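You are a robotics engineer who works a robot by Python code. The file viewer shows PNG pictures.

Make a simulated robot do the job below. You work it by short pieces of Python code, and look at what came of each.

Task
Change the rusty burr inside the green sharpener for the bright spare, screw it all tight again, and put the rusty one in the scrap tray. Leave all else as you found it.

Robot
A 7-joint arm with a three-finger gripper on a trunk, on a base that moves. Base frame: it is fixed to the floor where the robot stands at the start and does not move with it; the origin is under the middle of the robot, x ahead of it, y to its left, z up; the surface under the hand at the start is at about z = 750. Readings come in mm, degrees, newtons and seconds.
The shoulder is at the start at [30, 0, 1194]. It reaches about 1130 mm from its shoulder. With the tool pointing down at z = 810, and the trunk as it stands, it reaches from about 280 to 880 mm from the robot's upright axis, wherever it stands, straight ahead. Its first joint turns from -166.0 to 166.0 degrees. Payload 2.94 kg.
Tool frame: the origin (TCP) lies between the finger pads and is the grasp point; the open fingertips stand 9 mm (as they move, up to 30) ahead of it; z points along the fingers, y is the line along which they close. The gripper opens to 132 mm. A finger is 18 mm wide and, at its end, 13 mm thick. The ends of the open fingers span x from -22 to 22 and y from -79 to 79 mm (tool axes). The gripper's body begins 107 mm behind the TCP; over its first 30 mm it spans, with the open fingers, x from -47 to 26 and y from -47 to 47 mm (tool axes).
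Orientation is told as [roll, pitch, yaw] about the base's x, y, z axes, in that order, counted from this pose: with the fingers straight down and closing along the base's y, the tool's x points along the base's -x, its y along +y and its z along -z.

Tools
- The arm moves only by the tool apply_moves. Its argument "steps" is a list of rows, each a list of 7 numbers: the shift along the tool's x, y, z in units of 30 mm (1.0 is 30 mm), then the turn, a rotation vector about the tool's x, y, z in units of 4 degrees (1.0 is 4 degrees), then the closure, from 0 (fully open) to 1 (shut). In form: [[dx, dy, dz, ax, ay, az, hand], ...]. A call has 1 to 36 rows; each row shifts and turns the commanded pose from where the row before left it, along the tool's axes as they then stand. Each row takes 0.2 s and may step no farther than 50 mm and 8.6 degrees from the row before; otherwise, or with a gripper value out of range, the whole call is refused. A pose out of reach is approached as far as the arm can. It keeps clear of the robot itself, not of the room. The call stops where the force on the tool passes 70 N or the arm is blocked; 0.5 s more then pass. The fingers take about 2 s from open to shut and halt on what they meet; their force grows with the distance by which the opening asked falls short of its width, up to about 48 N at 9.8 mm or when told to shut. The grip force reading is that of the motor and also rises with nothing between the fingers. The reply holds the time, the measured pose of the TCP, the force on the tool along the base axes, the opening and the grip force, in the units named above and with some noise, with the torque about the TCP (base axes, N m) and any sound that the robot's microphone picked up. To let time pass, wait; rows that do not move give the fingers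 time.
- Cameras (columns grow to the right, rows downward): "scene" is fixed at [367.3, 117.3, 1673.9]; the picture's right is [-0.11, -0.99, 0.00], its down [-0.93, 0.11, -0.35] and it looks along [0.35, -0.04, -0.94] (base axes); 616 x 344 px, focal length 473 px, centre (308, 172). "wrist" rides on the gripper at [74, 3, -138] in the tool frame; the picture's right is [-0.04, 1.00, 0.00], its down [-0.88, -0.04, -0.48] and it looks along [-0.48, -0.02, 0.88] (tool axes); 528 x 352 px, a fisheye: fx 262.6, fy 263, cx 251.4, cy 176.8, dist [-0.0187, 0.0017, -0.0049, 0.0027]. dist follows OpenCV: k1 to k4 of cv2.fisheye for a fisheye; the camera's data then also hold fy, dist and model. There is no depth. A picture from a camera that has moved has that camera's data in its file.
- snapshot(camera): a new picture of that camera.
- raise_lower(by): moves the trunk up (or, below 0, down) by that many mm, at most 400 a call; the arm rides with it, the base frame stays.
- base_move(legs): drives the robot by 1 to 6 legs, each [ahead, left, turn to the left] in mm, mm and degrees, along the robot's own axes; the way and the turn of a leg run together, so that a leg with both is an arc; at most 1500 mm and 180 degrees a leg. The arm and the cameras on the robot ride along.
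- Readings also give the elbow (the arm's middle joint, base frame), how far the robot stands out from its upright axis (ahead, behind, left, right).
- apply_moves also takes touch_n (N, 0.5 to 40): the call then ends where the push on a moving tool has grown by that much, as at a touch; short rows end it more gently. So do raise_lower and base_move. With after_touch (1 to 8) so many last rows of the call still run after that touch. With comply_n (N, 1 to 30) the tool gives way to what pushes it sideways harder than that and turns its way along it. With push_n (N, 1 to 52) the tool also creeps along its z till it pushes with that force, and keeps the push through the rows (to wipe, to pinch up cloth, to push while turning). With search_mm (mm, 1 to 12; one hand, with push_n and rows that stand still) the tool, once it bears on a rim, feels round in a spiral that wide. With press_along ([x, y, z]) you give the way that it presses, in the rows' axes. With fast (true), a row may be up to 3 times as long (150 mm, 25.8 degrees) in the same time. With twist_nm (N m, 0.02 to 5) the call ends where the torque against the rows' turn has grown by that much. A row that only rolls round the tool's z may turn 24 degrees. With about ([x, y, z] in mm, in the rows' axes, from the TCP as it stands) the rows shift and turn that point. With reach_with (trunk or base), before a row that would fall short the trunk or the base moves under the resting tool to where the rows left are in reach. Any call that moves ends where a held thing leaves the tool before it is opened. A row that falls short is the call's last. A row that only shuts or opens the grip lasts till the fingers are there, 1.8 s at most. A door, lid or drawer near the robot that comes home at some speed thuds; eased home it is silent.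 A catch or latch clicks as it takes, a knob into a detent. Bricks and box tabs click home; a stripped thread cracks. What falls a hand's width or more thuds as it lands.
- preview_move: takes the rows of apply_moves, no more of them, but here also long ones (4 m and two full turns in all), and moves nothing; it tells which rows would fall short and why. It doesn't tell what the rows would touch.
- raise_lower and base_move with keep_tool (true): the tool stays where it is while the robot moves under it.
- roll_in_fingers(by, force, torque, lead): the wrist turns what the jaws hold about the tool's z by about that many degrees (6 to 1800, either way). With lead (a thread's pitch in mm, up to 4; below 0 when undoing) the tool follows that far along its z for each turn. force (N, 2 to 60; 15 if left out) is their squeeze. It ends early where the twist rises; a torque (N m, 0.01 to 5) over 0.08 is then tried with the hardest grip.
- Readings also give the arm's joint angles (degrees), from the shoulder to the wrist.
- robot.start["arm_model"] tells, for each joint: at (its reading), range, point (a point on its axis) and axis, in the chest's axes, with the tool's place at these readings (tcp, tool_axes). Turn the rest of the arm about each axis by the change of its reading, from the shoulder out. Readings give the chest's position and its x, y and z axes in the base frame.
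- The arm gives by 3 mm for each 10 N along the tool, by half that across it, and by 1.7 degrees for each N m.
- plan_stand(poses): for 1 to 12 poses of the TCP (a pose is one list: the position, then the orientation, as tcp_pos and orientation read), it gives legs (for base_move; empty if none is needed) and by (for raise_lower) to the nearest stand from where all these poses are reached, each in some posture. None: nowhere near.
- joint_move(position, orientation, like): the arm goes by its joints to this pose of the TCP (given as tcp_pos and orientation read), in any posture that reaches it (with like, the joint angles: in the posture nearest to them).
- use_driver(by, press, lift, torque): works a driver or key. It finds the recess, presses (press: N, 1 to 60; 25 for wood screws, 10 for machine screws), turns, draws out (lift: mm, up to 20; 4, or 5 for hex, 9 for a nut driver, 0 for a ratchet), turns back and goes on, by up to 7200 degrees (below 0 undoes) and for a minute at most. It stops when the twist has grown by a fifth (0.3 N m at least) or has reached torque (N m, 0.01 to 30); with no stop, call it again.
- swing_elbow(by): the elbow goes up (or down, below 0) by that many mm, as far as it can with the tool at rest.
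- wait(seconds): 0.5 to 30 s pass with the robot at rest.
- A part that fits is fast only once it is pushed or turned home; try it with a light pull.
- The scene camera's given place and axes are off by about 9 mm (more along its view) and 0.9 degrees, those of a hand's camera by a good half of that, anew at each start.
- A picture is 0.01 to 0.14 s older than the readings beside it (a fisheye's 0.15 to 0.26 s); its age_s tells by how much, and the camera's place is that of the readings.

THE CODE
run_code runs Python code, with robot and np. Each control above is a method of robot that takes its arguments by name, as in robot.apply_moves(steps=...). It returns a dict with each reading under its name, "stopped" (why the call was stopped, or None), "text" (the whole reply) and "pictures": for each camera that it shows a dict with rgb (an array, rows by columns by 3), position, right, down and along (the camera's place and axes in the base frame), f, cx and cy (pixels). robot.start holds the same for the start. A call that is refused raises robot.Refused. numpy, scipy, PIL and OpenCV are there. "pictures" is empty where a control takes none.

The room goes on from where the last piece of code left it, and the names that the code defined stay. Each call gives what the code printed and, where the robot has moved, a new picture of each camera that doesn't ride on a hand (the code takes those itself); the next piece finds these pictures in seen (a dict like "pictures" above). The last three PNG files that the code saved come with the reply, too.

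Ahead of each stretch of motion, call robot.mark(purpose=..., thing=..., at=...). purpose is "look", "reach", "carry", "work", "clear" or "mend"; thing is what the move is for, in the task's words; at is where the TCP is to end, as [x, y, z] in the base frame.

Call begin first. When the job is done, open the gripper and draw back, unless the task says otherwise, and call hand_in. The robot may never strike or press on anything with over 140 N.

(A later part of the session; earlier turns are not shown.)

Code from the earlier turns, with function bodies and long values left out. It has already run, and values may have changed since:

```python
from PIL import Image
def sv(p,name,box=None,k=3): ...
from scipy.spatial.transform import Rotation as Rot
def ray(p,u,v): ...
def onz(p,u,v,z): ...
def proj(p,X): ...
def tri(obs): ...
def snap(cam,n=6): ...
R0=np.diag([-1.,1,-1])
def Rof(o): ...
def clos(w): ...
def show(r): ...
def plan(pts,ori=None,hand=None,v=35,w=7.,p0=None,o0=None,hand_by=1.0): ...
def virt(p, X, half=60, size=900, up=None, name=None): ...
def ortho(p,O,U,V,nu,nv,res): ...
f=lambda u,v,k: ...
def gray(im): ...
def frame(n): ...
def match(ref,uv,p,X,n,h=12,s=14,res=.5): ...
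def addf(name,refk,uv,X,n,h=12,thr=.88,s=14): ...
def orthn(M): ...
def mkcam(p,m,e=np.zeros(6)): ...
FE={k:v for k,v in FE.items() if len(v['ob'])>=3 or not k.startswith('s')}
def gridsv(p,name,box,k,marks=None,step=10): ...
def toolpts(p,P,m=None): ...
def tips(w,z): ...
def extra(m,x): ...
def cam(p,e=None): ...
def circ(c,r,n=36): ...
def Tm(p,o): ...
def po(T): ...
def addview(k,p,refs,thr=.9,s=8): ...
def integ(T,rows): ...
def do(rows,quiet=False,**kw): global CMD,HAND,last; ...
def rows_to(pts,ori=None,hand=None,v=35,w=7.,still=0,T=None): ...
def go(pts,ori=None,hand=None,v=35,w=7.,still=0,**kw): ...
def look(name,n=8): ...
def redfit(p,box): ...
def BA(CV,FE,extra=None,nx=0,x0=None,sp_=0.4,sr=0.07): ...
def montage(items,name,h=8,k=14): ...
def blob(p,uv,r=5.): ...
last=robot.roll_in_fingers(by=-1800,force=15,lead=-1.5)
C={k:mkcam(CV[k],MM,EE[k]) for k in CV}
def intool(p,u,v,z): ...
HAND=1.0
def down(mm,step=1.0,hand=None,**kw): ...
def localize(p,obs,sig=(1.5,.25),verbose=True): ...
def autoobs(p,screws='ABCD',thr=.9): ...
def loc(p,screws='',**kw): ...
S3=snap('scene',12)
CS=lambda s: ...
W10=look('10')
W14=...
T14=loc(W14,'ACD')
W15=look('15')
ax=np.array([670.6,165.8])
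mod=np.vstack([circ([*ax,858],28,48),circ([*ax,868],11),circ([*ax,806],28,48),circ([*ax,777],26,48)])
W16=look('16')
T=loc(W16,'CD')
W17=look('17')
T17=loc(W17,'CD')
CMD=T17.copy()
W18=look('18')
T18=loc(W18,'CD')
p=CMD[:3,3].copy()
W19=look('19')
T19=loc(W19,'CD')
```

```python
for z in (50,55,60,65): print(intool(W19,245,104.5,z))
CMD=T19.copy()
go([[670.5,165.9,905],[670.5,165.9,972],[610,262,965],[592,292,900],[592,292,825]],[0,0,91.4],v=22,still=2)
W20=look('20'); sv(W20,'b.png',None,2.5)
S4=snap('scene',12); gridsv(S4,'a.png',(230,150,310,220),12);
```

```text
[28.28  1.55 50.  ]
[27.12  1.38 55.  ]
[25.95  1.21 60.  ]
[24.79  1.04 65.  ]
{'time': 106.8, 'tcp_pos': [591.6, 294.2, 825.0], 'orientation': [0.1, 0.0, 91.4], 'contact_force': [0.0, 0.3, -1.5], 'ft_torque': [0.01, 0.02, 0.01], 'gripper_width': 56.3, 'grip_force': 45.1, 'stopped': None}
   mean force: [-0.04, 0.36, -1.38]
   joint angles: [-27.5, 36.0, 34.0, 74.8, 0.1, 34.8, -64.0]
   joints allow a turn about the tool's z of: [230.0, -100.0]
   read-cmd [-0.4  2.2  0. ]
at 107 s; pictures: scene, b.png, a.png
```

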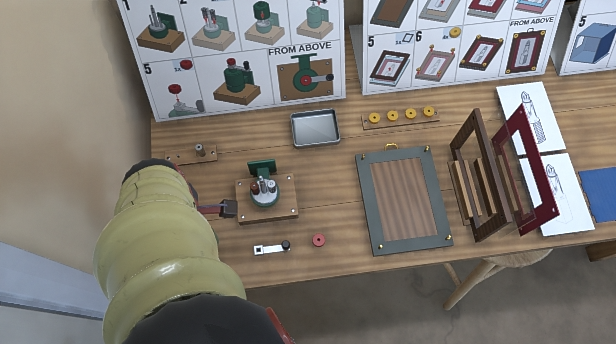

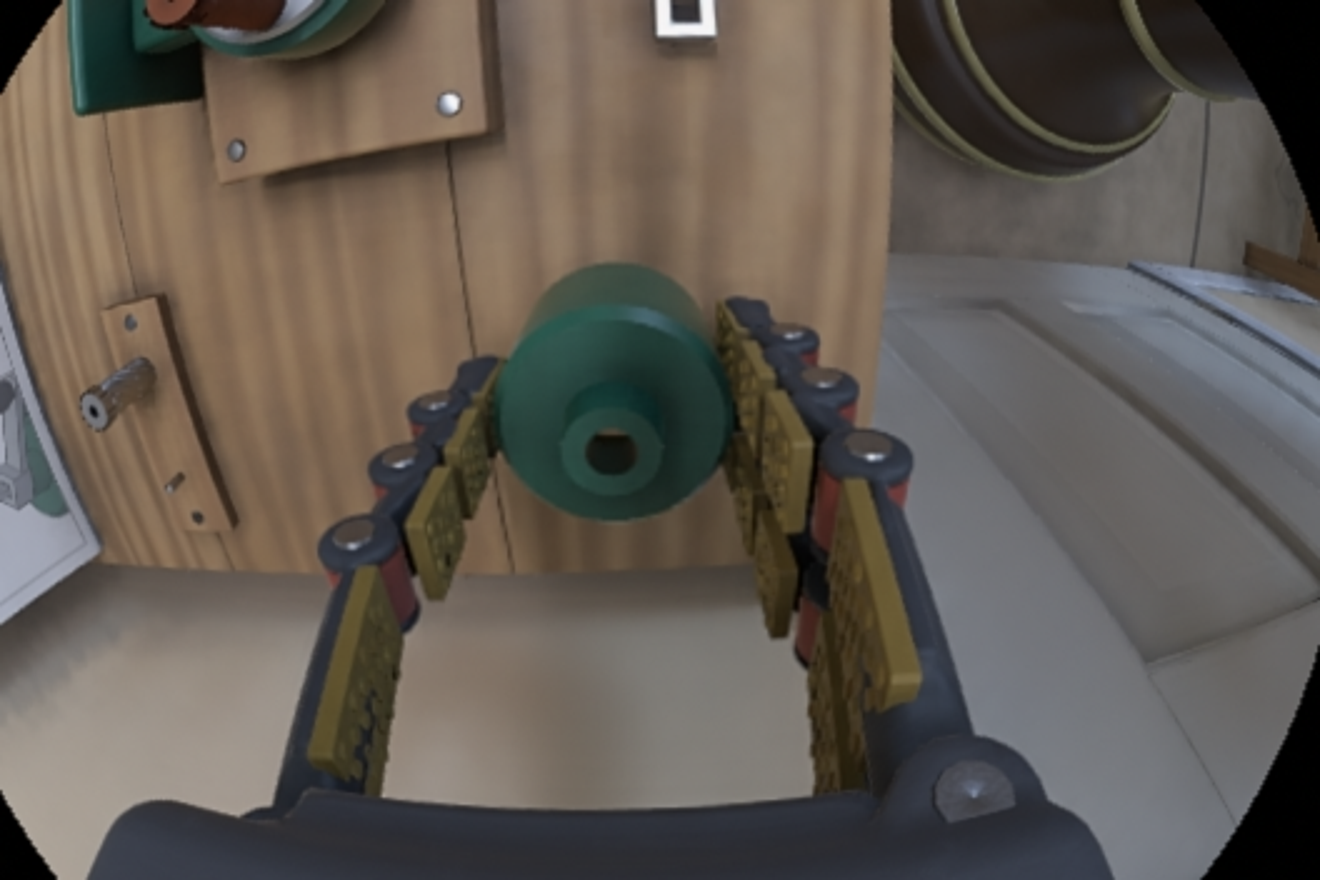

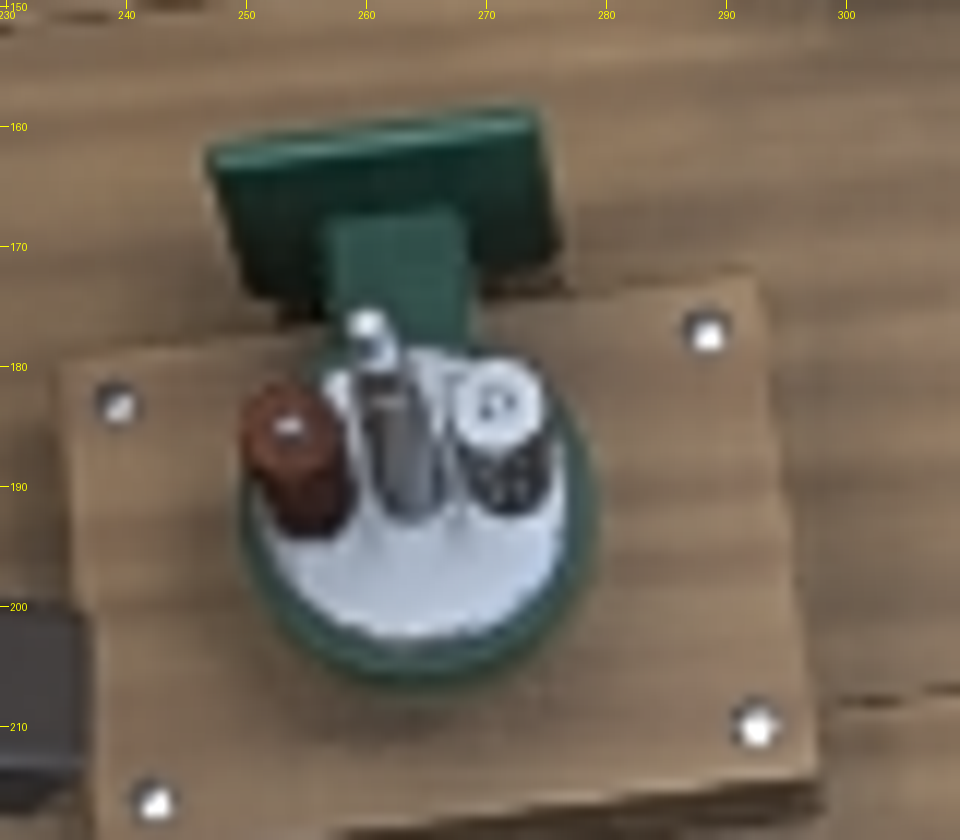

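```python
T20=loc(W20,'AB'); CMD[:3,3]=T20[:3,3]
rows=[[0,0,d/30,0,0,0,HAND] for d in [3,4,4,3,2]+[1]*14]
do(rows,touch_n=3)
robot.mark(purpose='clear',thing='green hood',at=[592,292,880])
if last['stopped']:
    do([[0,0,0,0,0,0,clos(72)]]*3)
W21=look('21'); T21=loc(W21,'AB'); HOODPARK=T21.copy(); CMD=T21.copy()
gridsv(W21,'a.png',(190,80,300,220),6)
virt(cam(W20),[788,295,775],35,800,name='b.png')
gridsv(W20,'c.png',(40,0,170,40),10);
```

```text
loc [591.93 292.4  824.22] [ 0.06 -0.04 91.34] sd [0.38 0.32 0.88 0.24 0.23 0.16] n 2 med 0.06 last [0.06 0.06]
{'time': 111.2, 'tcp_pos': [592.1, 292.0, 798.4], 'orientation': [0.1, 0.0, 91.4], 'contact_force': [0.1, 1.1, 0.7], 'ft_torque': [-0.01, 0.03, 0.02], 'gripper_width': 56.3, 'grip_force': 45.2, 'stopped': "stopped in row 19: the force on the tool changed by as much as was asked; the commanded pose now lies on the row's line, as far along as the tool got"}
   joint angles: [-27.4, 38.6, 34.6, 73.5, 0.1, 32.9, -64.0]
   joints allow a turn about the tool's z of: [230.0, -100.0]
   stopped in row 19: the force on the tool changed by as much as was asked; the commanded pose now lies on the row's line, as far along as the tool got
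  !! CMD reset to reading; was (array([591.93, 292.4 , 794.22]), array([ 0. ,  0. , 91.4]))
{'time': 112.7, 'tcp_pos': [591.7, 292.6, 798.1], 'orientation': [0.1, 0.1, 91.4], 'contact_force': [-0.5, -0.6, -0.4], 'ft_torque': [0.02, 0.01, 0.02], 'gripper_width': 71.4, 'grip_force': 0.0, 'stopped': None}
   mean force: [-0.23, 0.49, -0.2]
   joint angles: [-27.4, 38.7, 34.6, 73.4, 0.0, 33.1, -64.0]
   joints allow a turn about the tool's z of: [230.0, -100.0]
   read-cmd [-0.4  0.6 -0.3]
  loc [592.01 291.2  797.38] [ 0.18 -0.03 91.36] sd [0.33 0.24 0.82 0.25 0.23 0.15] n 2 med 0.05 last [0.04 0.06]
at 113 s; pictures: scene, a.png, b.png, c.png
```

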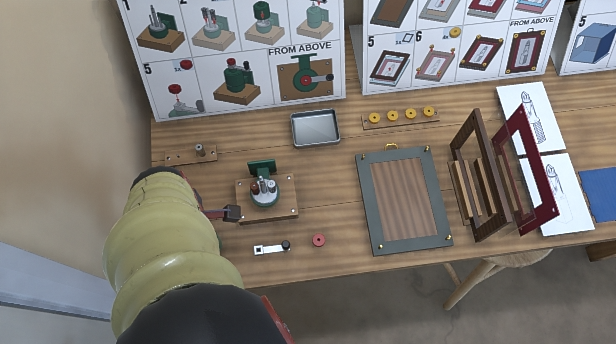

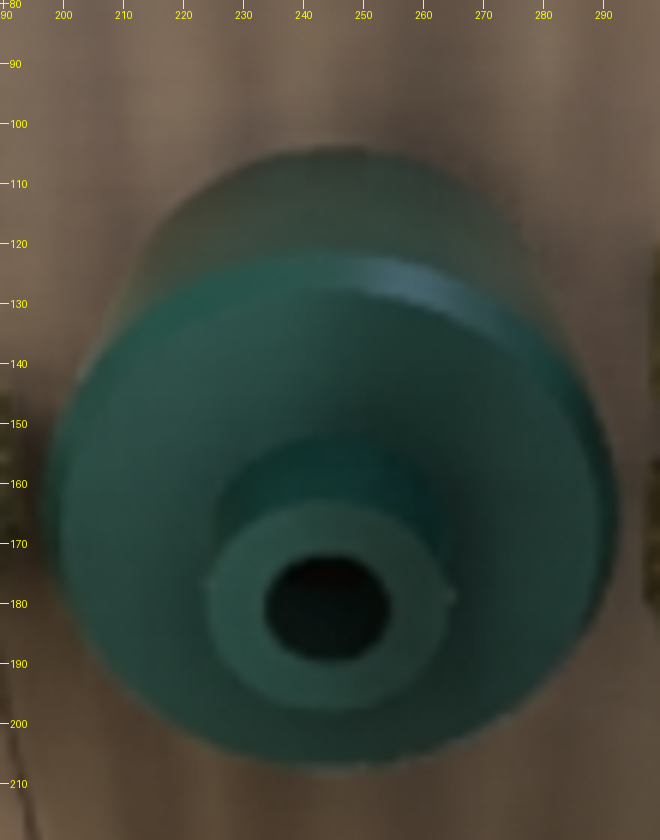

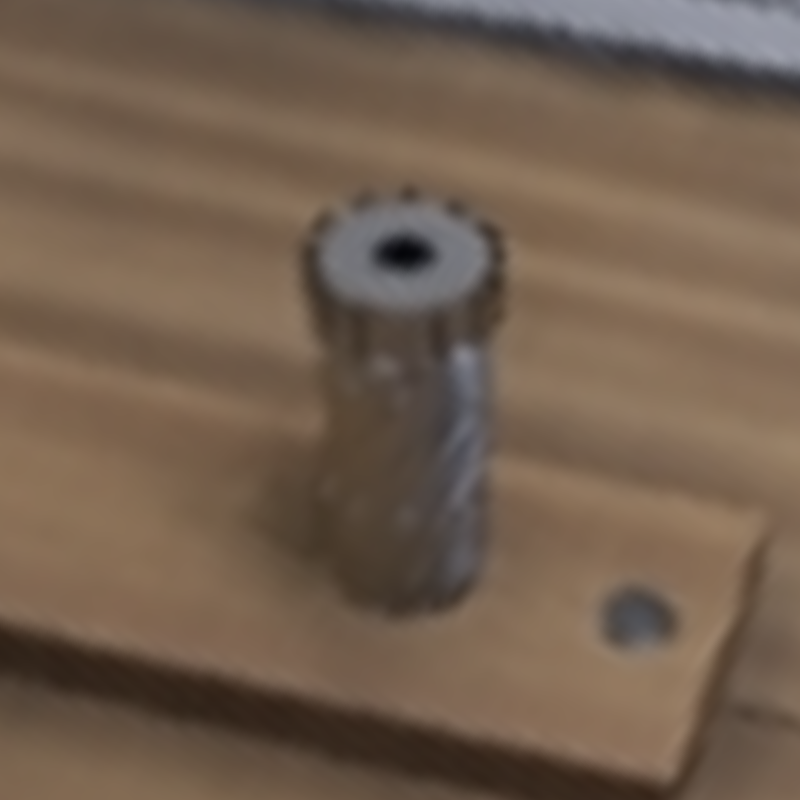

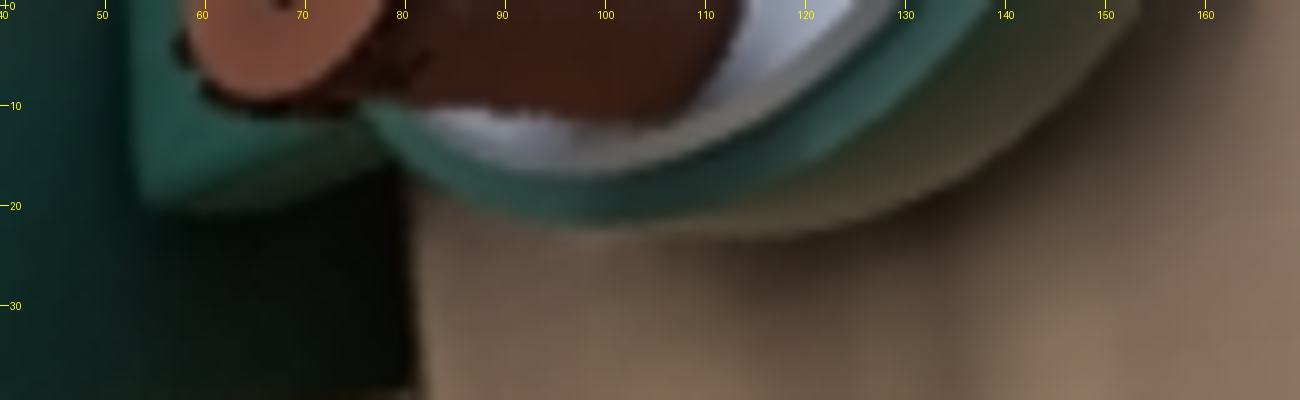

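```python
print('rusty',onz(CS(S4),253.6,185.1,850),'bright',onz(CS(S4),270.8,183,850))
def sethand(rows,hand,cond):
    T=CMD.copy();on=False
    for r in rows:
        on=on or cond(T[:3,3]); T=integ(T,[r])
        if on: r[6]=hand
    return rows
robot.mark(purpose='reach',thing='rusty burr',at=[670.2,182,863])
rows=rows_to([[592,291.2,875],[640,215,940],[670.2,182,938],[670.2,182,900]],[0,0,81.5],v=26,still=3)
do(sethand(rows,clos(32),lambda p:p[2]>850))
W22=look('22'); T22=loc(W22,'CD'); CMD[:3,3]=T22[:3,3]
gridsv(W22,'a.png',(200,85,295,175),11);
```

```text
rusty [670.56 182.25 850.  ] bright [671.29 150.03 850.  ]
{'time': 115.9, 'tcp_pos': [670.4, 183.1, 901.4], 'orientation': [-0.2, 0.1, 81.8], 'contact_force': [-0.3, -0.4, 0.0], 'ft_torque': [0.03, -0.02, 0.01], 'gripper_width': 31.6, 'grip_force': 0.1, 'stopped': None}
   mean force: [0.02, -0.09, -0.32]
   joint angles: [-16.0, 33.6, 29.7, 72.8, -0.1, 43.4, -65.8]
   joints allow a turn about the tool's z of: [230.0, -100.0]
   read-cmd [0.2 1.1 1.4]
  loc [670.42 181.67 901.76] [-0.3  -0.09 81.84] sd [0.22 0.23 0.56 0.05 0.12 0.04] n 51 med 0.11 last [0.42 0.06 0.56 0.21]
at 116 s; pictures: scene, a.png
```

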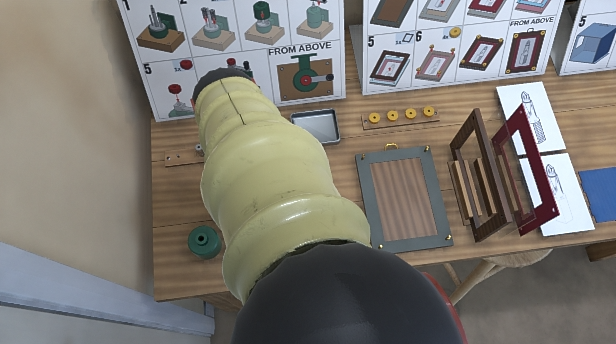

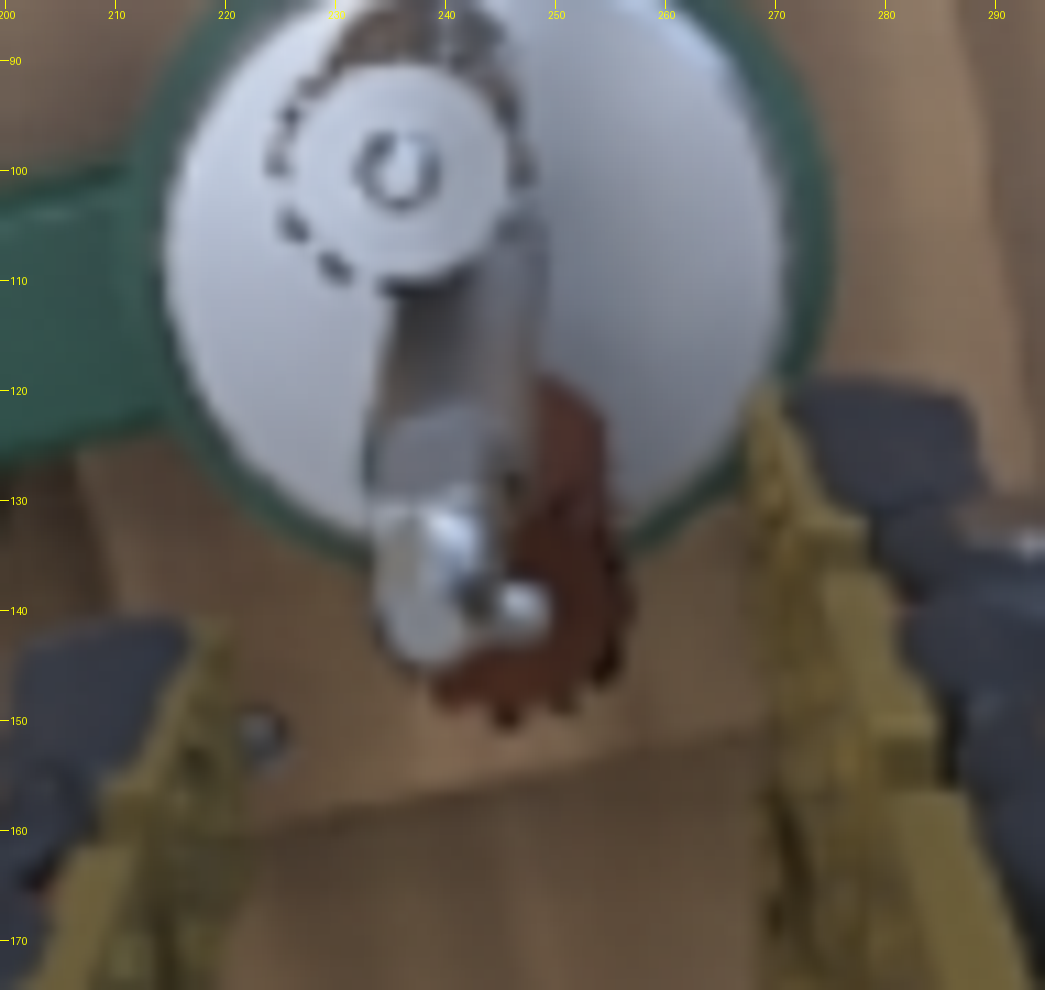

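```python
c=cam(W22)
print('bright',tri([(c,235.8,100),(CS(S4),270.8,183)]))
print('rusty pin',tri([(c,246.5,140),(CS(S4),253.6,184.9)]))
print('stud',tri([(c,238.1,141.5),(CS(S4),260.0,176.3),(cam(W18),241.7,206.5)]))
for z in (848,850,852): print(onz(c,235.8,100,z),onz(c,246.5,140,z),onz(c,245.8,139.6,z))
print('spare',tri([(cam(W20),*f(93,411,2.5))]+[(C[k],*FE['spare']['ob'][k]) for k in '612']))
go([670.2,181.9,864],[0,0,81.3],v=9,still=3)
W23=look('23'); T23=loc(W23,'CD'); CMD[:3,3]=T23[:3,3]
gridsv(W23,'a.png',(200,95,295,185),11,proj(cam(W23),np.vstack([circ([670.2,181.9,850],7.5),circ([671.1,149.7,850],7.5)])));
```

```text
bright (array([671.16, 149.87, 850.06]), [0.18585063997522666, 0.18585063997520118])
rusty pin (array([670.01, 181.7 , 851.21]), [0.6272518882665361, 0.6272518882665338])
stud (array([671.08, 166.47, 889.86]), [0.3159417533750073, 0.32154276810786425, 0.37131631559099815])
[671.28 150.12 848.  ] [669.86 182.41 848.  ] [670.32 181.99 848.  ]
[671.07 149.72 850.  ] [669.67 181.67 850.  ] [670.12 181.25 850.  ]
[670.86 149.31 852.  ] [669.48 180.92 852.  ] [669.93 180.51 852.  ]
spare (array([787.89, 294.72, 791.83]), [0.6350663509729575, 0.6188812843420642, 0.9595579635593202, 0.5290909174569728])
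{'time': 117.7, 'tcp_pos': [670.2, 183.0, 863.9], 'orientation': [-0.1, 0.2, 81.4], 'contact_force': [0.0, -0.3, -0.6], 'ft_torque': [0.02, -0.01, -0.04], 'gripper_width': 31.6, 'grip_force': 0.0, 'stopped': None}
   mean force: [-0.04, 0.0, -0.34]
   joint angles: [-16.0, 36.8, 30.6, 71.4, -0.2, 40.8, -65.2]
   joints allow a turn about the tool's z of: [230.0, -100.0]
   read-cmd [ 0.   1.1 -0.1]
  loc [670.86 181.98 863.15] [-0.13 -0.05 81.4 ] sd [0.2  0.2  0.6  0.08 0.13 0.04] n 34 med 0.18 last [0.18 0.19 0.37 0.14]
at 118 s; pictures: scene, a.png
```

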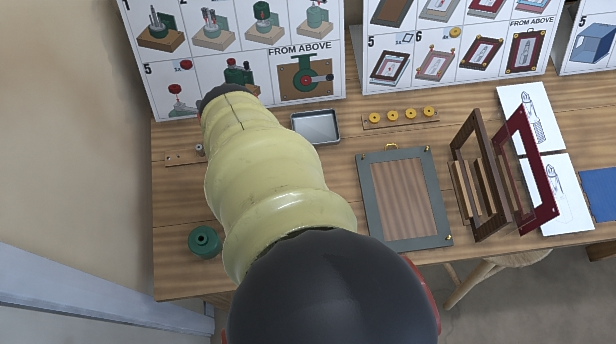

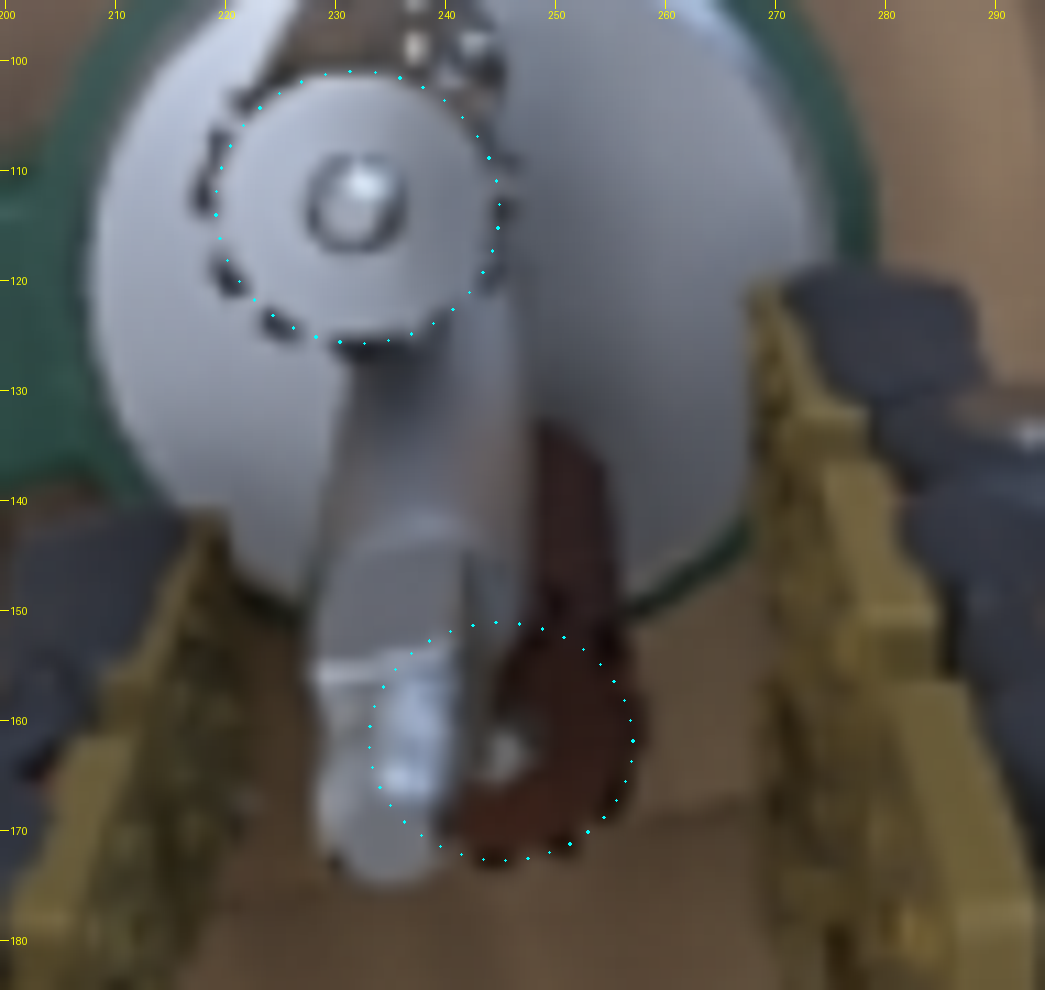

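```python
do([[0,0,0,0,0,0,clos(7)]]*3)
W24=look('24'); T24=loc(W24,'CD'); CMD[:3,3]=T24[:3,3]; BURRPOSE=T24.copy(); BURRREAD=(last['tcp_pos'],last['orientation'])
robot.mark(purpose='carry',thing='rusty burr: off its pin and to the scrap tray',at=[815,50,800])
if 11<last['gripper_width']<19:
    go([670.7,181.8,915],v=5,touch_n=12,still=3)
W25=look('25'); T25=loc(W25,'CD'); CMD[:3,3]=T25[:3,3]
Image.fromarray(np.hstack([np.array(gridsv(w_,None,(205,80,285,185),9)) for w_ in (W24,W25)])).save('a.png')
```

```text
{'time': 119.3, 'tcp_pos': [670.2, 183.0, 863.9], 'orientation': [-0.1, 0.2, 81.4], 'contact_force': [0.4, -0.1, -0.6], 'ft_torque': [0.01, 0.03, 0.03], 'gripper_width': 14.7, 'grip_force': 28.4, 'stopped': None}
   mean force: [0.05, -0.1, -0.03]
   joint angles: [-16.0, 36.9, 30.6, 71.4, -0.3, 40.9, -65.1]
   joints allow a turn about the tool's z of: [230.0, -100.0]
   read-cmd [-0.66  1.02  0.75]
  loc [670.79 181.96 862.79] [-0.15 -0.02 81.4 ] sd [0.2  0.2  0.59 0.08 0.13 0.04] n 33 med 0.18 last [0.19 0.2  0.35 0.12]
{'time': 123.1, 'tcp_pos': [670.0, 184.9, 914.8], 'orientation': [-0.1, 0.2, 81.4], 'contact_force': [0.9, -0.7, -0.8], 'ft_torque': [-0.01, 0.01, 0.02], 'gripper_width': 14.7, 'grip_force': 28.3, 'stopped': None}
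   mean force: [0.18, -0.16, -0.09]
   joint angles: [-16.1, 32.8, 29.2, 73.0, -0.3, 44.9, -65.1]
   joints allow a turn about the tool's z of: [230.0, -100.0]
   read-cmd [-0.7  3.1 -0.2]
  loc [670.16 182.84 915.29] [-0.1   0.07 81.37] sd [0.23 0.25 0.53 0.05 0.11 0.04] n 53 med 0.09 last [0.34 0.09 0.65 0.02]
at 123 s; pictures: scene, a.png
```

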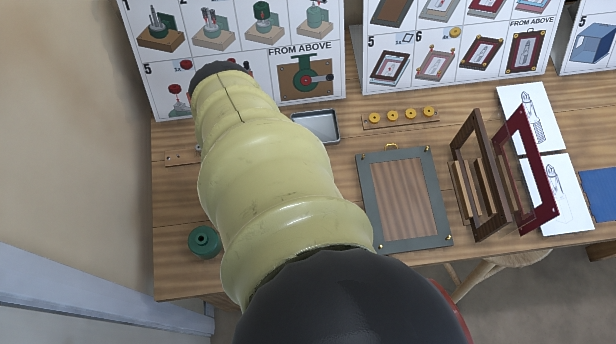

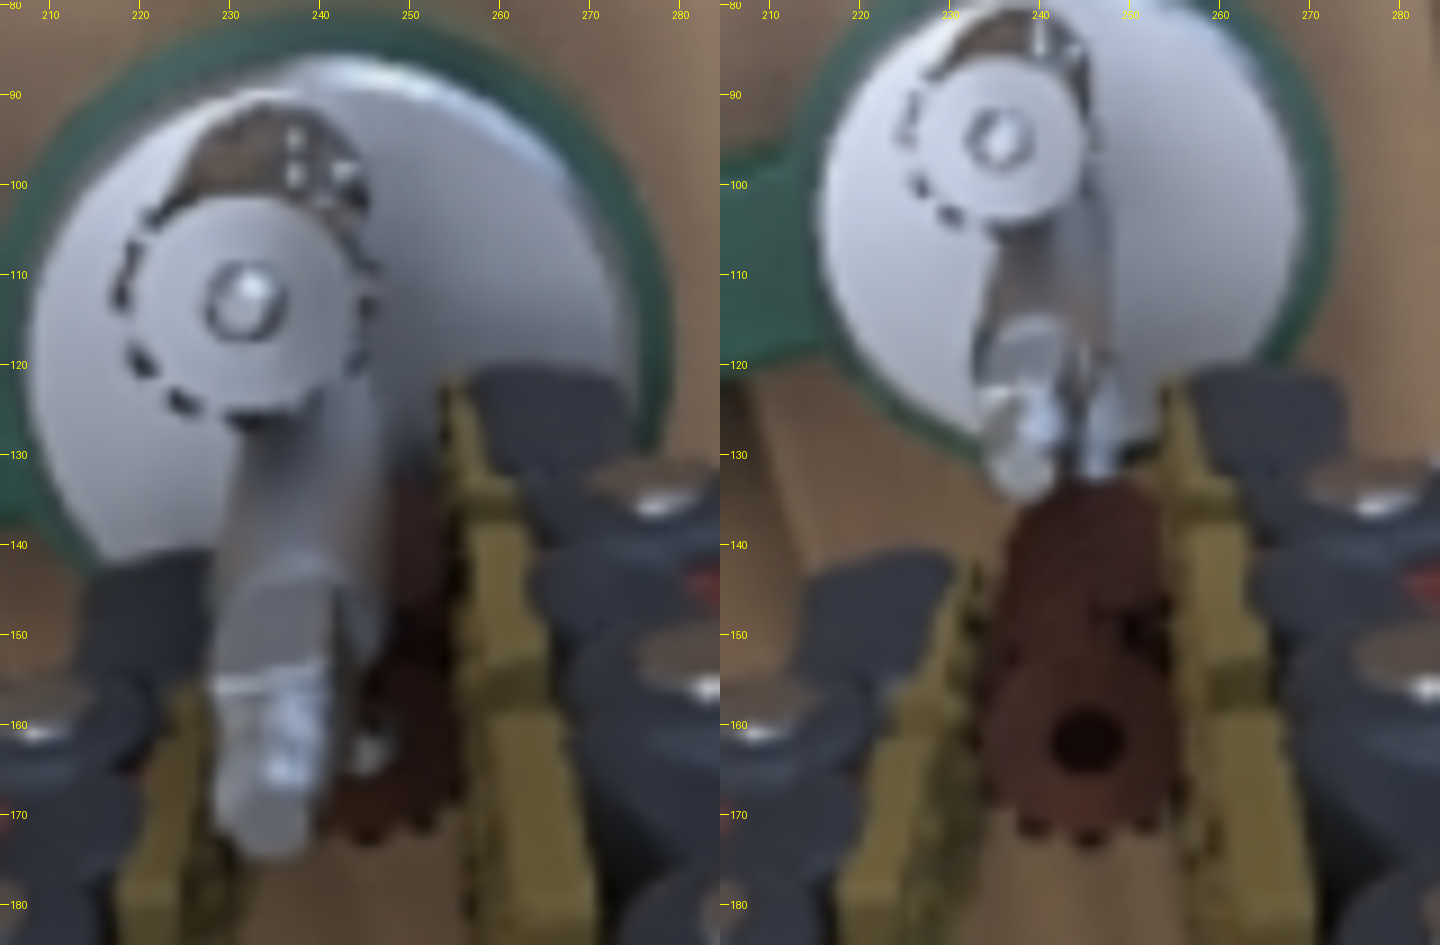

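```python
cs=[onz(CS(S4),150+u/7-.5,100+v/7-.5,766) for u,v in [(980,95),(1292,57),(1332,290),(1013,328)]]; print(cs,np.mean(cs,0))
tc=np.mean(cs,0)
rows=rows_to([[670.3,182.8,962],[720,150,965],[tc[0]-8,tc[1]+8,900],[tc[0],tc[1],850],[tc[0],tc[1],811]],[0,0,81.4],v=28)
print(robot.preview_move(steps=rows)['text'])
if abs(tc[0]-820)<15 and abs(tc[1]-48)<15:
    do(rows)
    down(16,1.0,touch_n=3)
W26=look('26'); sv(W26,'a.png',None,2.5)
```

```text
[array([859.34, 100.45, 766.  ]), array([862.27,   2.11, 766.  ]), array([781.38,   0.17, 766.  ]), array([779.12,  97.89, 766.  ])] [820.53  50.15 766.  ]
every row is in reach
{'time': 126.4, 'tcp_pos': [821.2, 51.0, 810.7], 'orientation': [-0.2, 0.2, 81.4], 'contact_force': [0.0, -0.5, 0.7], 'ft_torque': [-0.02, 0.03, 0.0], 'gripper_width': 14.7, 'grip_force': 27.8, 'stopped': None}
   joint angles: [-3.8, 62.4, 18.3, 45.0, -0.2, 54.0, -77.4]
   joints allow a turn about the tool's z of: [250.0, -90.0]
   read-cmd [ 0.67  0.85 -0.3 ]
{'time': 129.6, 'tcp_pos': [820.9, 51.8, 800.8], 'orientation': [-0.1, 0.2, 81.4], 'contact_force': [0.8, 0.0, 0.0], 'ft_torque': [0.02, -0.02, 0.02], 'gripper_width': 14.7, 'grip_force': 28.1, 'stopped': "stopped in row 13: the force on the tool changed by as much as was asked; the commanded pose now lies on the row's line, as far along as the tool got"}
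   joint angles: [-3.7, 63.4, 18.2, 44.4, -0.2, 53.6, -77.5]
   joints allow a turn about the tool's z of: [250.0, -90.0]
   stopped in row 13: the force on the tool changed by as much as was asked; the commanded pose now lies on the row's line, as far along as the tool got
  !! CMD reset to reading; was (array([820.53,  50.15, 795.  ]), array([-0. ,  0. , 81.4]))
at 130 s; pictures: scene, a.png
```

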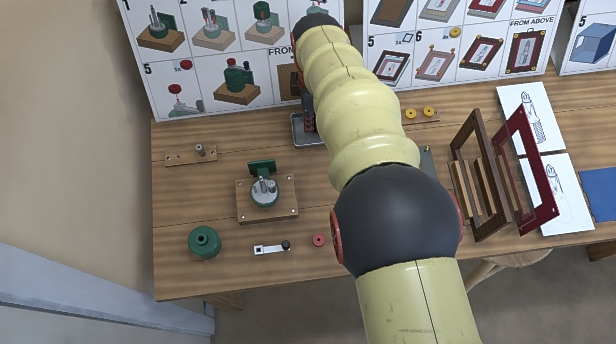

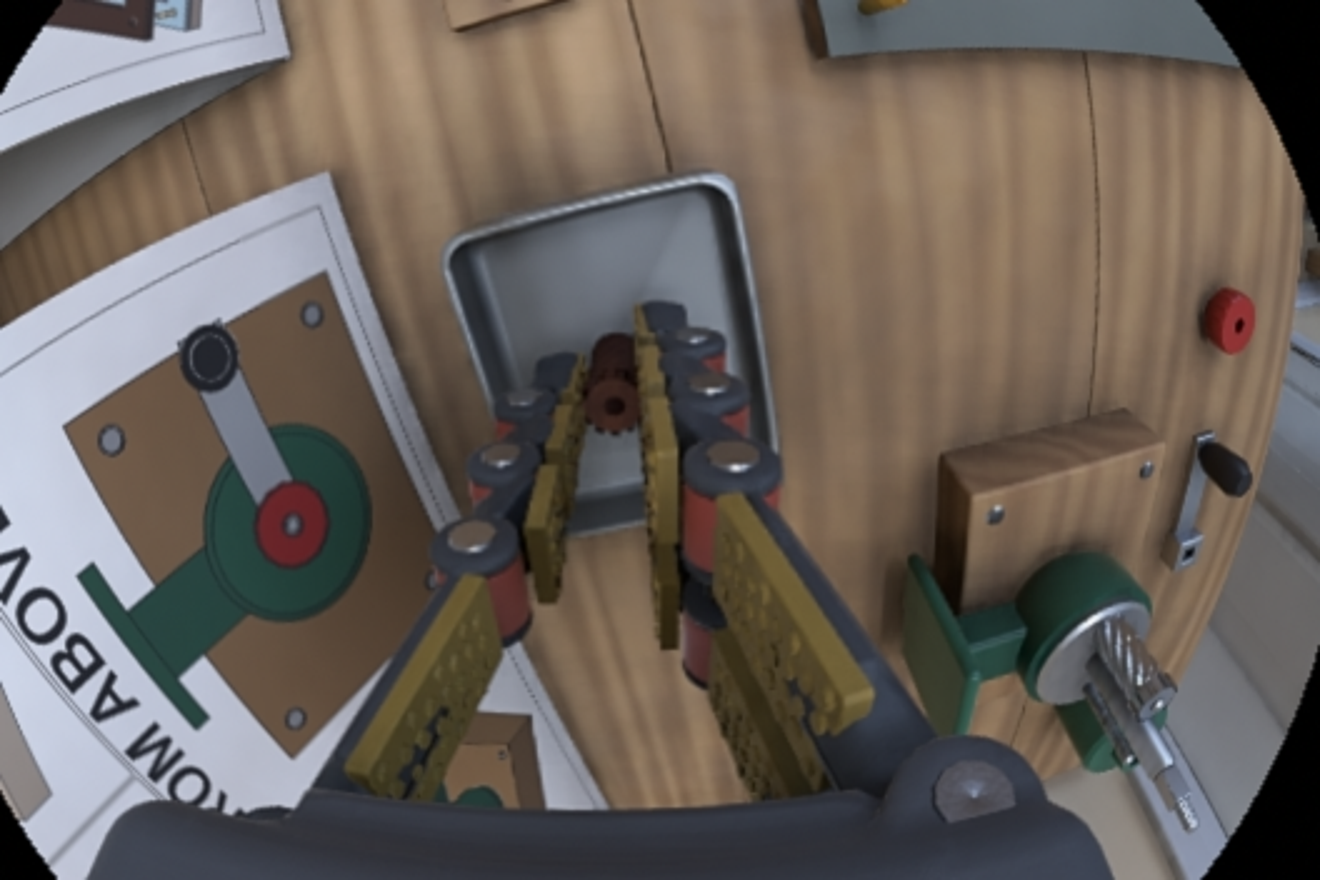

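```python
S5=snap('scene',12)
robot.mark(purpose='clear',thing='rusty burr',at=[821,51,850])
do([[0,0,0,0,0,0,clos(32)]]*4)
W27=look('27')
CMD=Tm([820.8,50.3,800.7],[0,0,81.4])
robot.mark(purpose='reach',thing='bright spare burr',at=[788.5,294.8,805])
go([[820.8,50.3,865],[796,240,880],[788.5,294.8,868],[788.5,294.8,838]],[0,0,81.4],v=30,still=3)
W28=look('28'); T28=loc(W28,''); CMD[:3,3]=T28[:3,3]
sv(W28,'a.png',None,2); gridsv(W27,'b.png',(205,100,285,185),8)
gridsv(W28,'c.png',(205,100,285,185),11,proj(cam(W28),circ([787.9,294.7,792],7.5)));
```

```text
{'time': 131.1, 'tcp_pos': [821.1, 51.7, 800.8], 'orientation': [0.0, 0.3, 81.4], 'contact_force': [-0.3, -0.1, 0.3], 'ft_torque': [0.0, 0.0, -0.03], 'gripper_width': 31.8, 'grip_force': 0.2, 'stopped': None}
   mean force: [-0.03, 0.0, 0.2]
   joint angles: [-3.7, 63.5, 18.1, 44.3, -0.3, 53.8, -77.4]
   joints allow a turn about the tool's z of: [250.0, -90.0]
   read-cmd [ 0.2 -0.1  0. ]
{'time': 134.5, 'tcp_pos': [786.8, 296.2, 837.0], 'orientation': [-0.1, 0.3, 81.8], 'contact_force': [-0.6, -0.1, -0.3], 'ft_torque': [0.03, -0.03, 0.01], 'gripper_width': 31.8, 'grip_force': 0.1, 'stopped': None}
   mean force: [-0.11, 0.04, -0.1]
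   joint angles: [-21.5, 64.7, 14.9, 41.3, -0.4, 58.8, -60.2]
   joints allow a turn about the tool's z of: [230.0, -110.0]
   read-cmd [-1.7  1.4 -1. ]
  loc [787.87 295.56 839.3 ] [-0.17  0.22 81.77] sd [0.12 0.29 0.36 0.1  0.14 0.11] n 29 med 0.16 last [0.1  0.04 0.12 0.06]
at 134 s; pictures: scene, a.png, b.png, c.png
```

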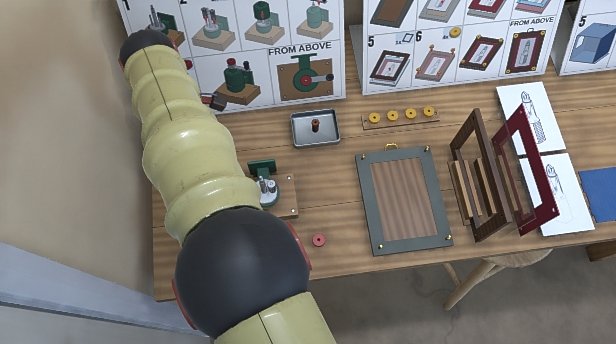

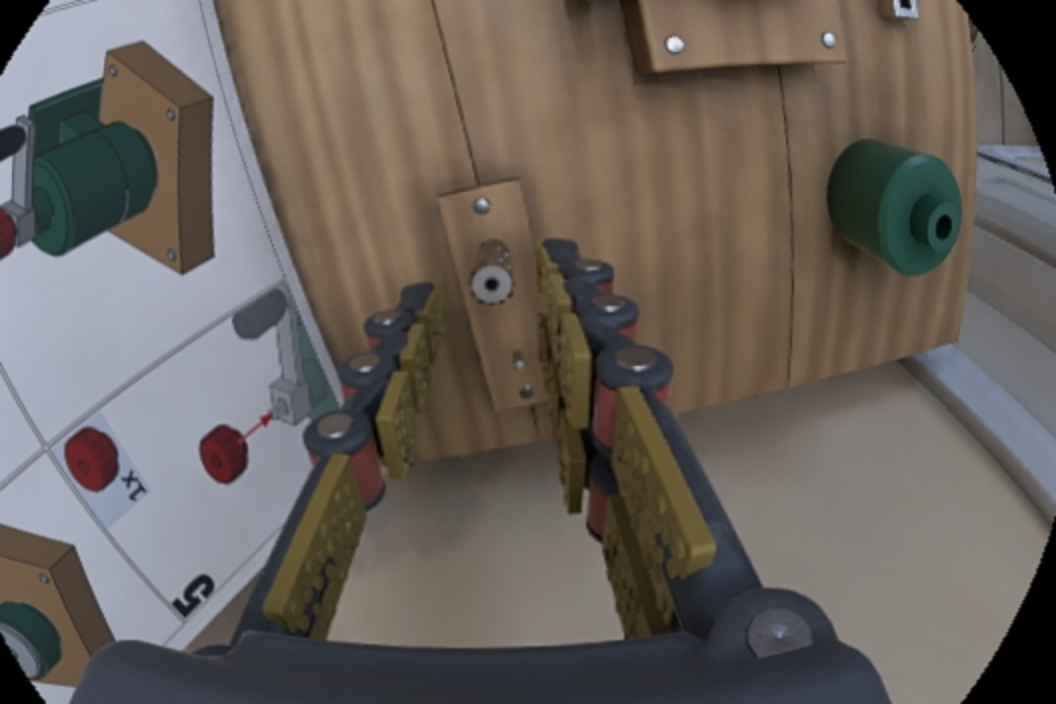

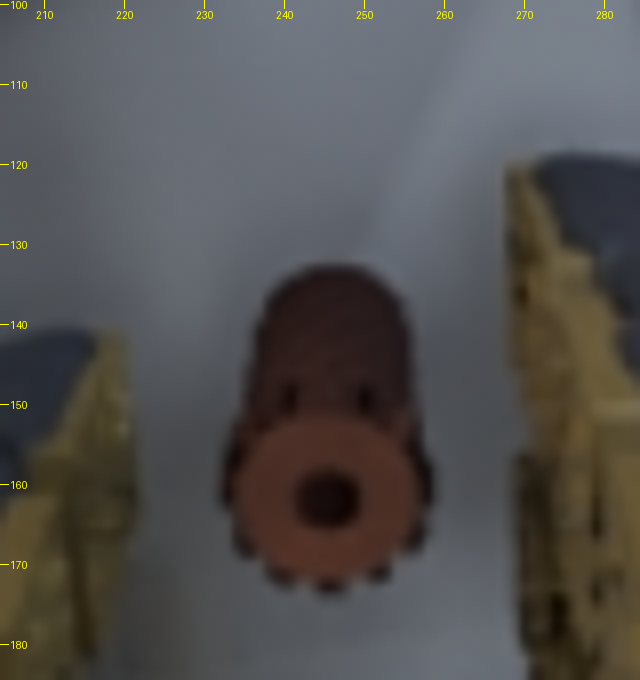

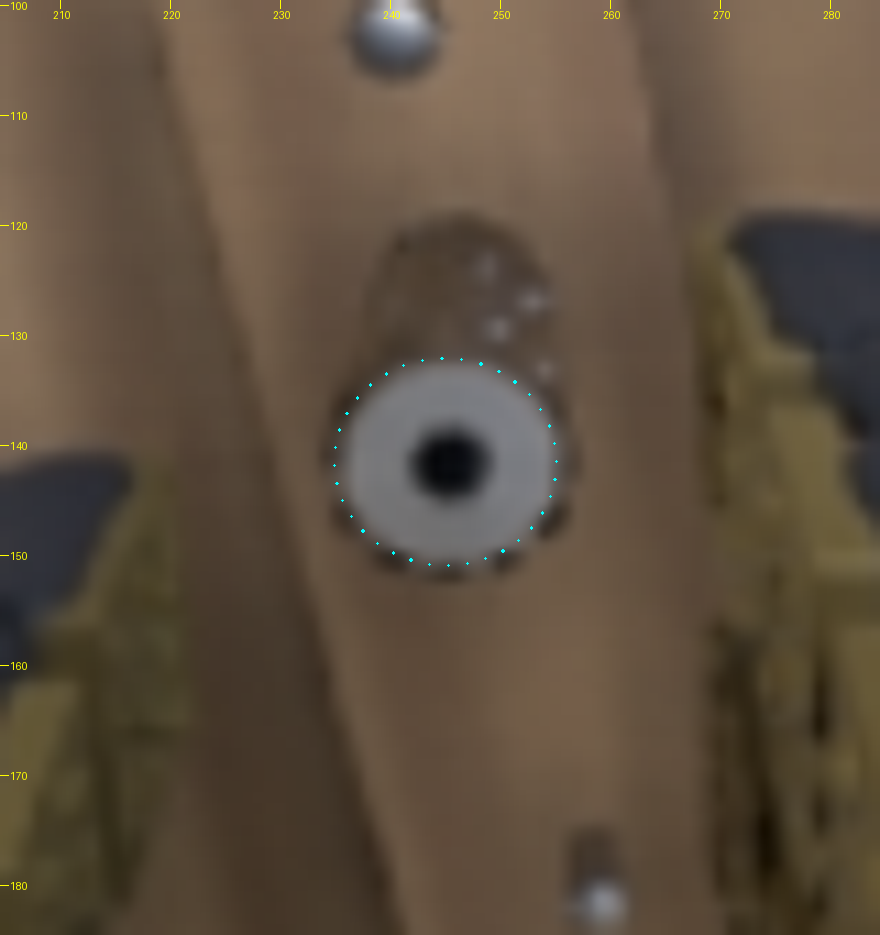

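```python
CMD[:3,:3]=Rof([-0.1,0.2,81.8])
go([788.2,294.9,805.2],[0,0,81.8],v=9,still=3)
W29=look('29'); T29=loc(W29,''); CMD[:3,3]=T29[:3,3]
def dark(p,uv,r=6):
    g=gray(p['rgb']);uv=np.array(uv,float);vv,uu=np.mgrid[:g.shape[0],:g.shape[1]]
    for i in range(8):
        d=np.hypot(uu-uv[0],vv-uv[1]);bg=np.median(g[(d>r)&(d<r+1.5)]);lo=g[d<r].min()
        w=np.clip((bg-g)/(bg-lo)*1.6-.3,0,1)*(d<r);uv=np.array([(w*uu).sum(),(w*vv).sum()])/w.sum()
    return uv
hr=dark(W25,(245.3,161.8)); hs=dark(W29,(245.3,161.8)); print('rusty',hr,intool(W25,*hr,12.8),'spare',hs,intool(W29,*hs,T29[2,3]-792))
gridsv(W29,'c.png',(205,100,285,185),9);
```

```text
{'time': 136.3, 'tcp_pos': [788.5, 295.5, 804.0], 'orientation': [-0.1, -0.1, 81.8], 'contact_force': [-0.3, -0.8, 0.4], 'ft_torque': [-0.01, 0.0, 0.04], 'gripper_width': 31.8, 'grip_force': 0.0, 'stopped': None}
   mean force: [-0.27, 0.34, -0.16]
   joint angles: [-21.3, 68.0, 14.7, 39.4, 0.1, 57.3, -60.6]
   joints allow a turn about the tool's z of: [230.0, -110.0]
   read-cmd [ 0.3  0.6 -1.2]
  loc [789.76 294.78 804.95] [ 0.11 -0.14 81.77] sd [0.14 0.32 0.39 0.12 0.16 0.14] n 20 med 0.15 last [0.6  0.13 0.1  0.26]
rusty [245.55 161.79] [ 0.57  1.02 12.8 ] spare [247.77 162.18] [ 0.17  2.38 12.95]
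at 136 s; pictures: scene, c.png
```

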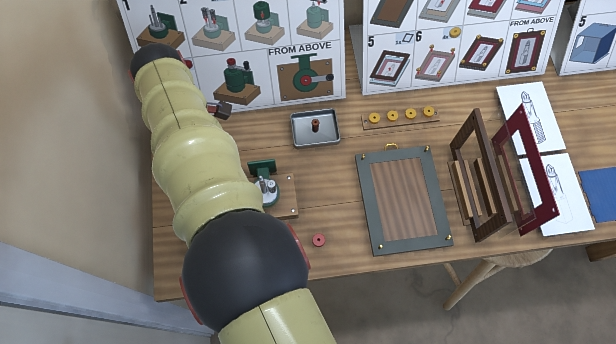

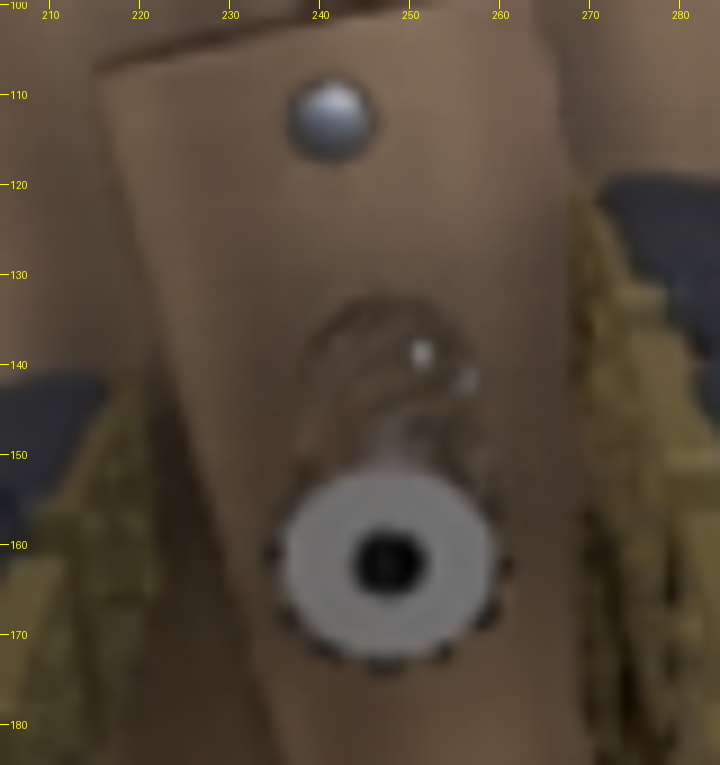

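```python
do([[-0.35/30,1.35/30,0,0,0,0,HAND]]+[[0,0,0,0,0,0,clos(5)]]*3)
W30=look('30'); T30=loc(W30,''); CMD[:3,3]=T30[:3,3]
robot.mark(purpose='carry',thing='bright spare burr: onto the free pin',at=[670.8,182,863])
if 11<last['gripper_width']<19: go(CMD[:3,3]+[0,0,22],v=5,touch_n=12)
W31=look('31')
for w_ in (W30,W31): h=dark(w_,(245.3,161.8)); print(h,intool(w_,*h,12.9))
Image.fromarray(np.hstack([np.array(gridsv(w_,None,(222,120,272,180),10)) for w_ in (W26,W30,W31)])).save('a.png')
```

```text
{'time': 138.2, 'tcp_pos': [787.3, 296.8, 804.6], 'orientation': [0.0, 0.0, 81.8], 'contact_force': [-0.3, -0.1, -0.9], 'ft_torque': [-0.01, 0.0, -0.01], 'gripper_width': 14.3, 'grip_force': 42.8, 'stopped': None}
   mean force: [0.05, -0.21, -0.05]
   joint angles: [-21.3, 68.1, 14.7, 39.4, 0.1, 57.5, -60.5]
   joints allow a turn about the tool's z of: [230.0, -110.0]
   read-cmd [-1.18  1.48 -0.35]
  loc [788.65 295.24 804.45] [ 0.17 -0.06 81.78] sd [0.14 0.32 0.4  0.12 0.17 0.15] n 20 med 0.17 last [0.82 0.16 0.45 0.34]
{'time': 139.7, 'tcp_pos': [785.2, 296.7, 825.9], 'orientation': [0.0, 0.0, 81.8], 'contact_force': [0.6, -0.1, 0.9], 'ft_torque': [0.0, 0.01, 0.03], 'gripper_width': 14.3, 'grip_force': 42.3, 'stopped': None}
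   joint angles: [-21.4, 65.6, 14.9, 40.9, 0.1, 58.2, -60.5]
   joints allow a turn about the tool's z of: [230.0, -110.0]
   read-cmd [-3.45  1.46 -0.55]
[245.16 163.73] [-0.81  0.69 12.9 ]
[245.22 163.67] [-0.76  0.73 12.9 ]
at 140 s; pictures: scene, a.png
```

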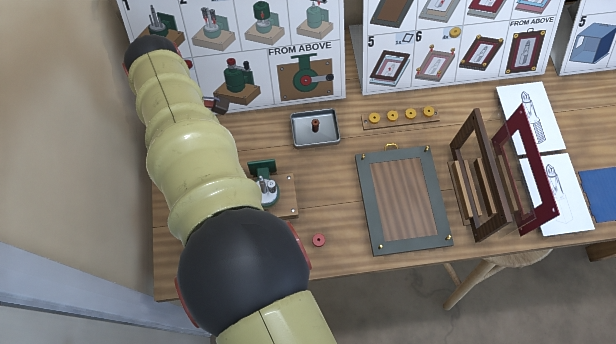

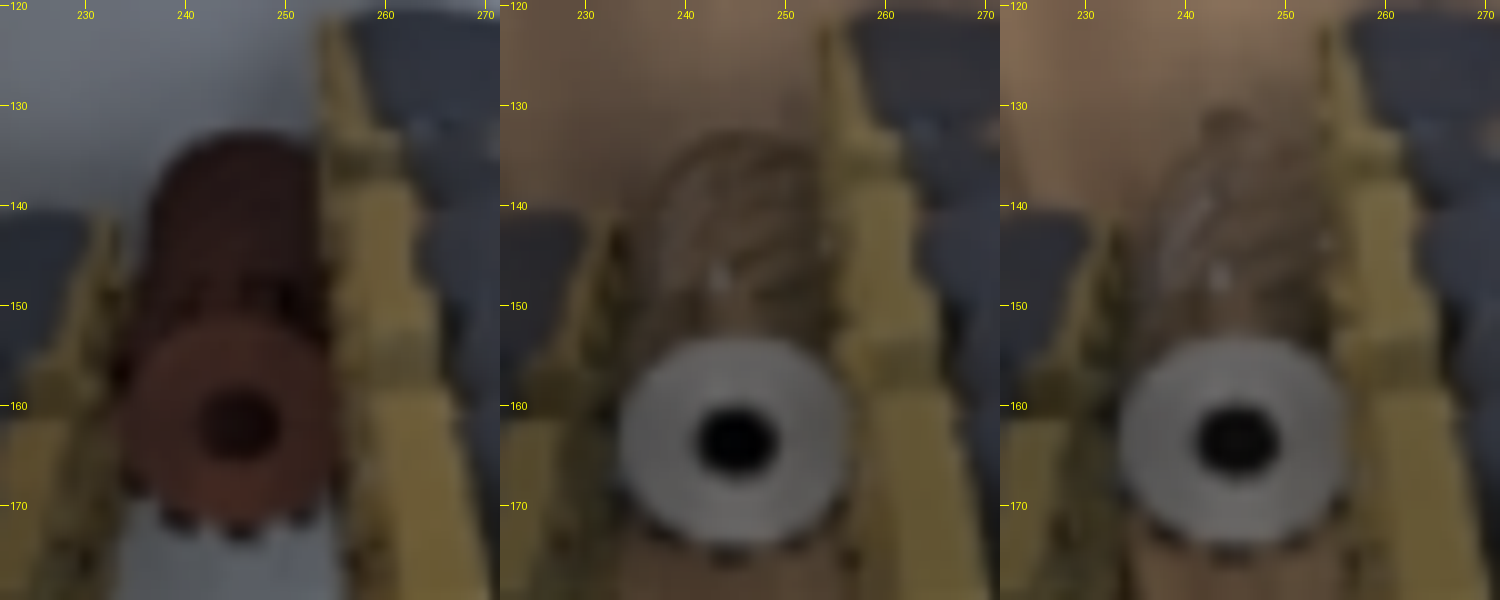

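```python
def ori_of(R): return Rot.from_matrix(R@R0.T).as_euler('xyz',degrees=True)
Rb=Rof([0,0,81.4])@Rot.from_euler('y',-1.4,degrees=True).as_matrix(); ob=ori_of(Rb); print(ob)
BOT=np.array([0.45,0.8,50.5]); PIN=np.array([670.15,181.7,852.])
tg=PIN+[0,0,28]-Rb@BOT; print(tg)
go([[787,295,890],[690,200,955],tg+[0,0,24],tg],ob,v=26,still=3)
W32=look('32',12); T32=loc(W32,'CD'); CMD=T32.copy()
gridsv(W32,'a.png',(215,80,275,180),11,proj(cam(W32),[PIN,[671.1,149.8,850],[670.8,165.9,890]]));
gridsv(W26,'b.png',(405,220,495,340),8);
```

```text
[ 0.  -1.4 81.4]
[670.82 180.81 930.5 ]
{'time': 142.8, 'tcp_pos': [667.2, 182.8, 931.3], 'orientation': [0.1, -1.2, 81.2], 'contact_force': [0.3, 0.6, -0.6], 'ft_torque': [-0.03, 0.0, 0.01], 'gripper_width': 14.3, 'grip_force': 42.0, 'stopped': None}
   mean force: [-0.04, -0.01, -0.91]
   joint angles: [-15.4, 31.0, 28.9, 74.3, 1.7, 45.1, -67.0]
   joints allow a turn about the tool's z of: [240.0, -100.0]
  !! CMD reset to reading; was (array([670.82, 180.81, 930.5 ]), array([ 0. , -1.4, 81.4]))
  loc [667.53 180.7  931.15] [ 0.04 -1.3  81.22] sd [0.26 0.28 0.53 0.05 0.11 0.05] n 56 med 0.1 last [0.27 0.13 0.68 0.11]
at 143 s; pictures: scene, a.png, b.png
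```

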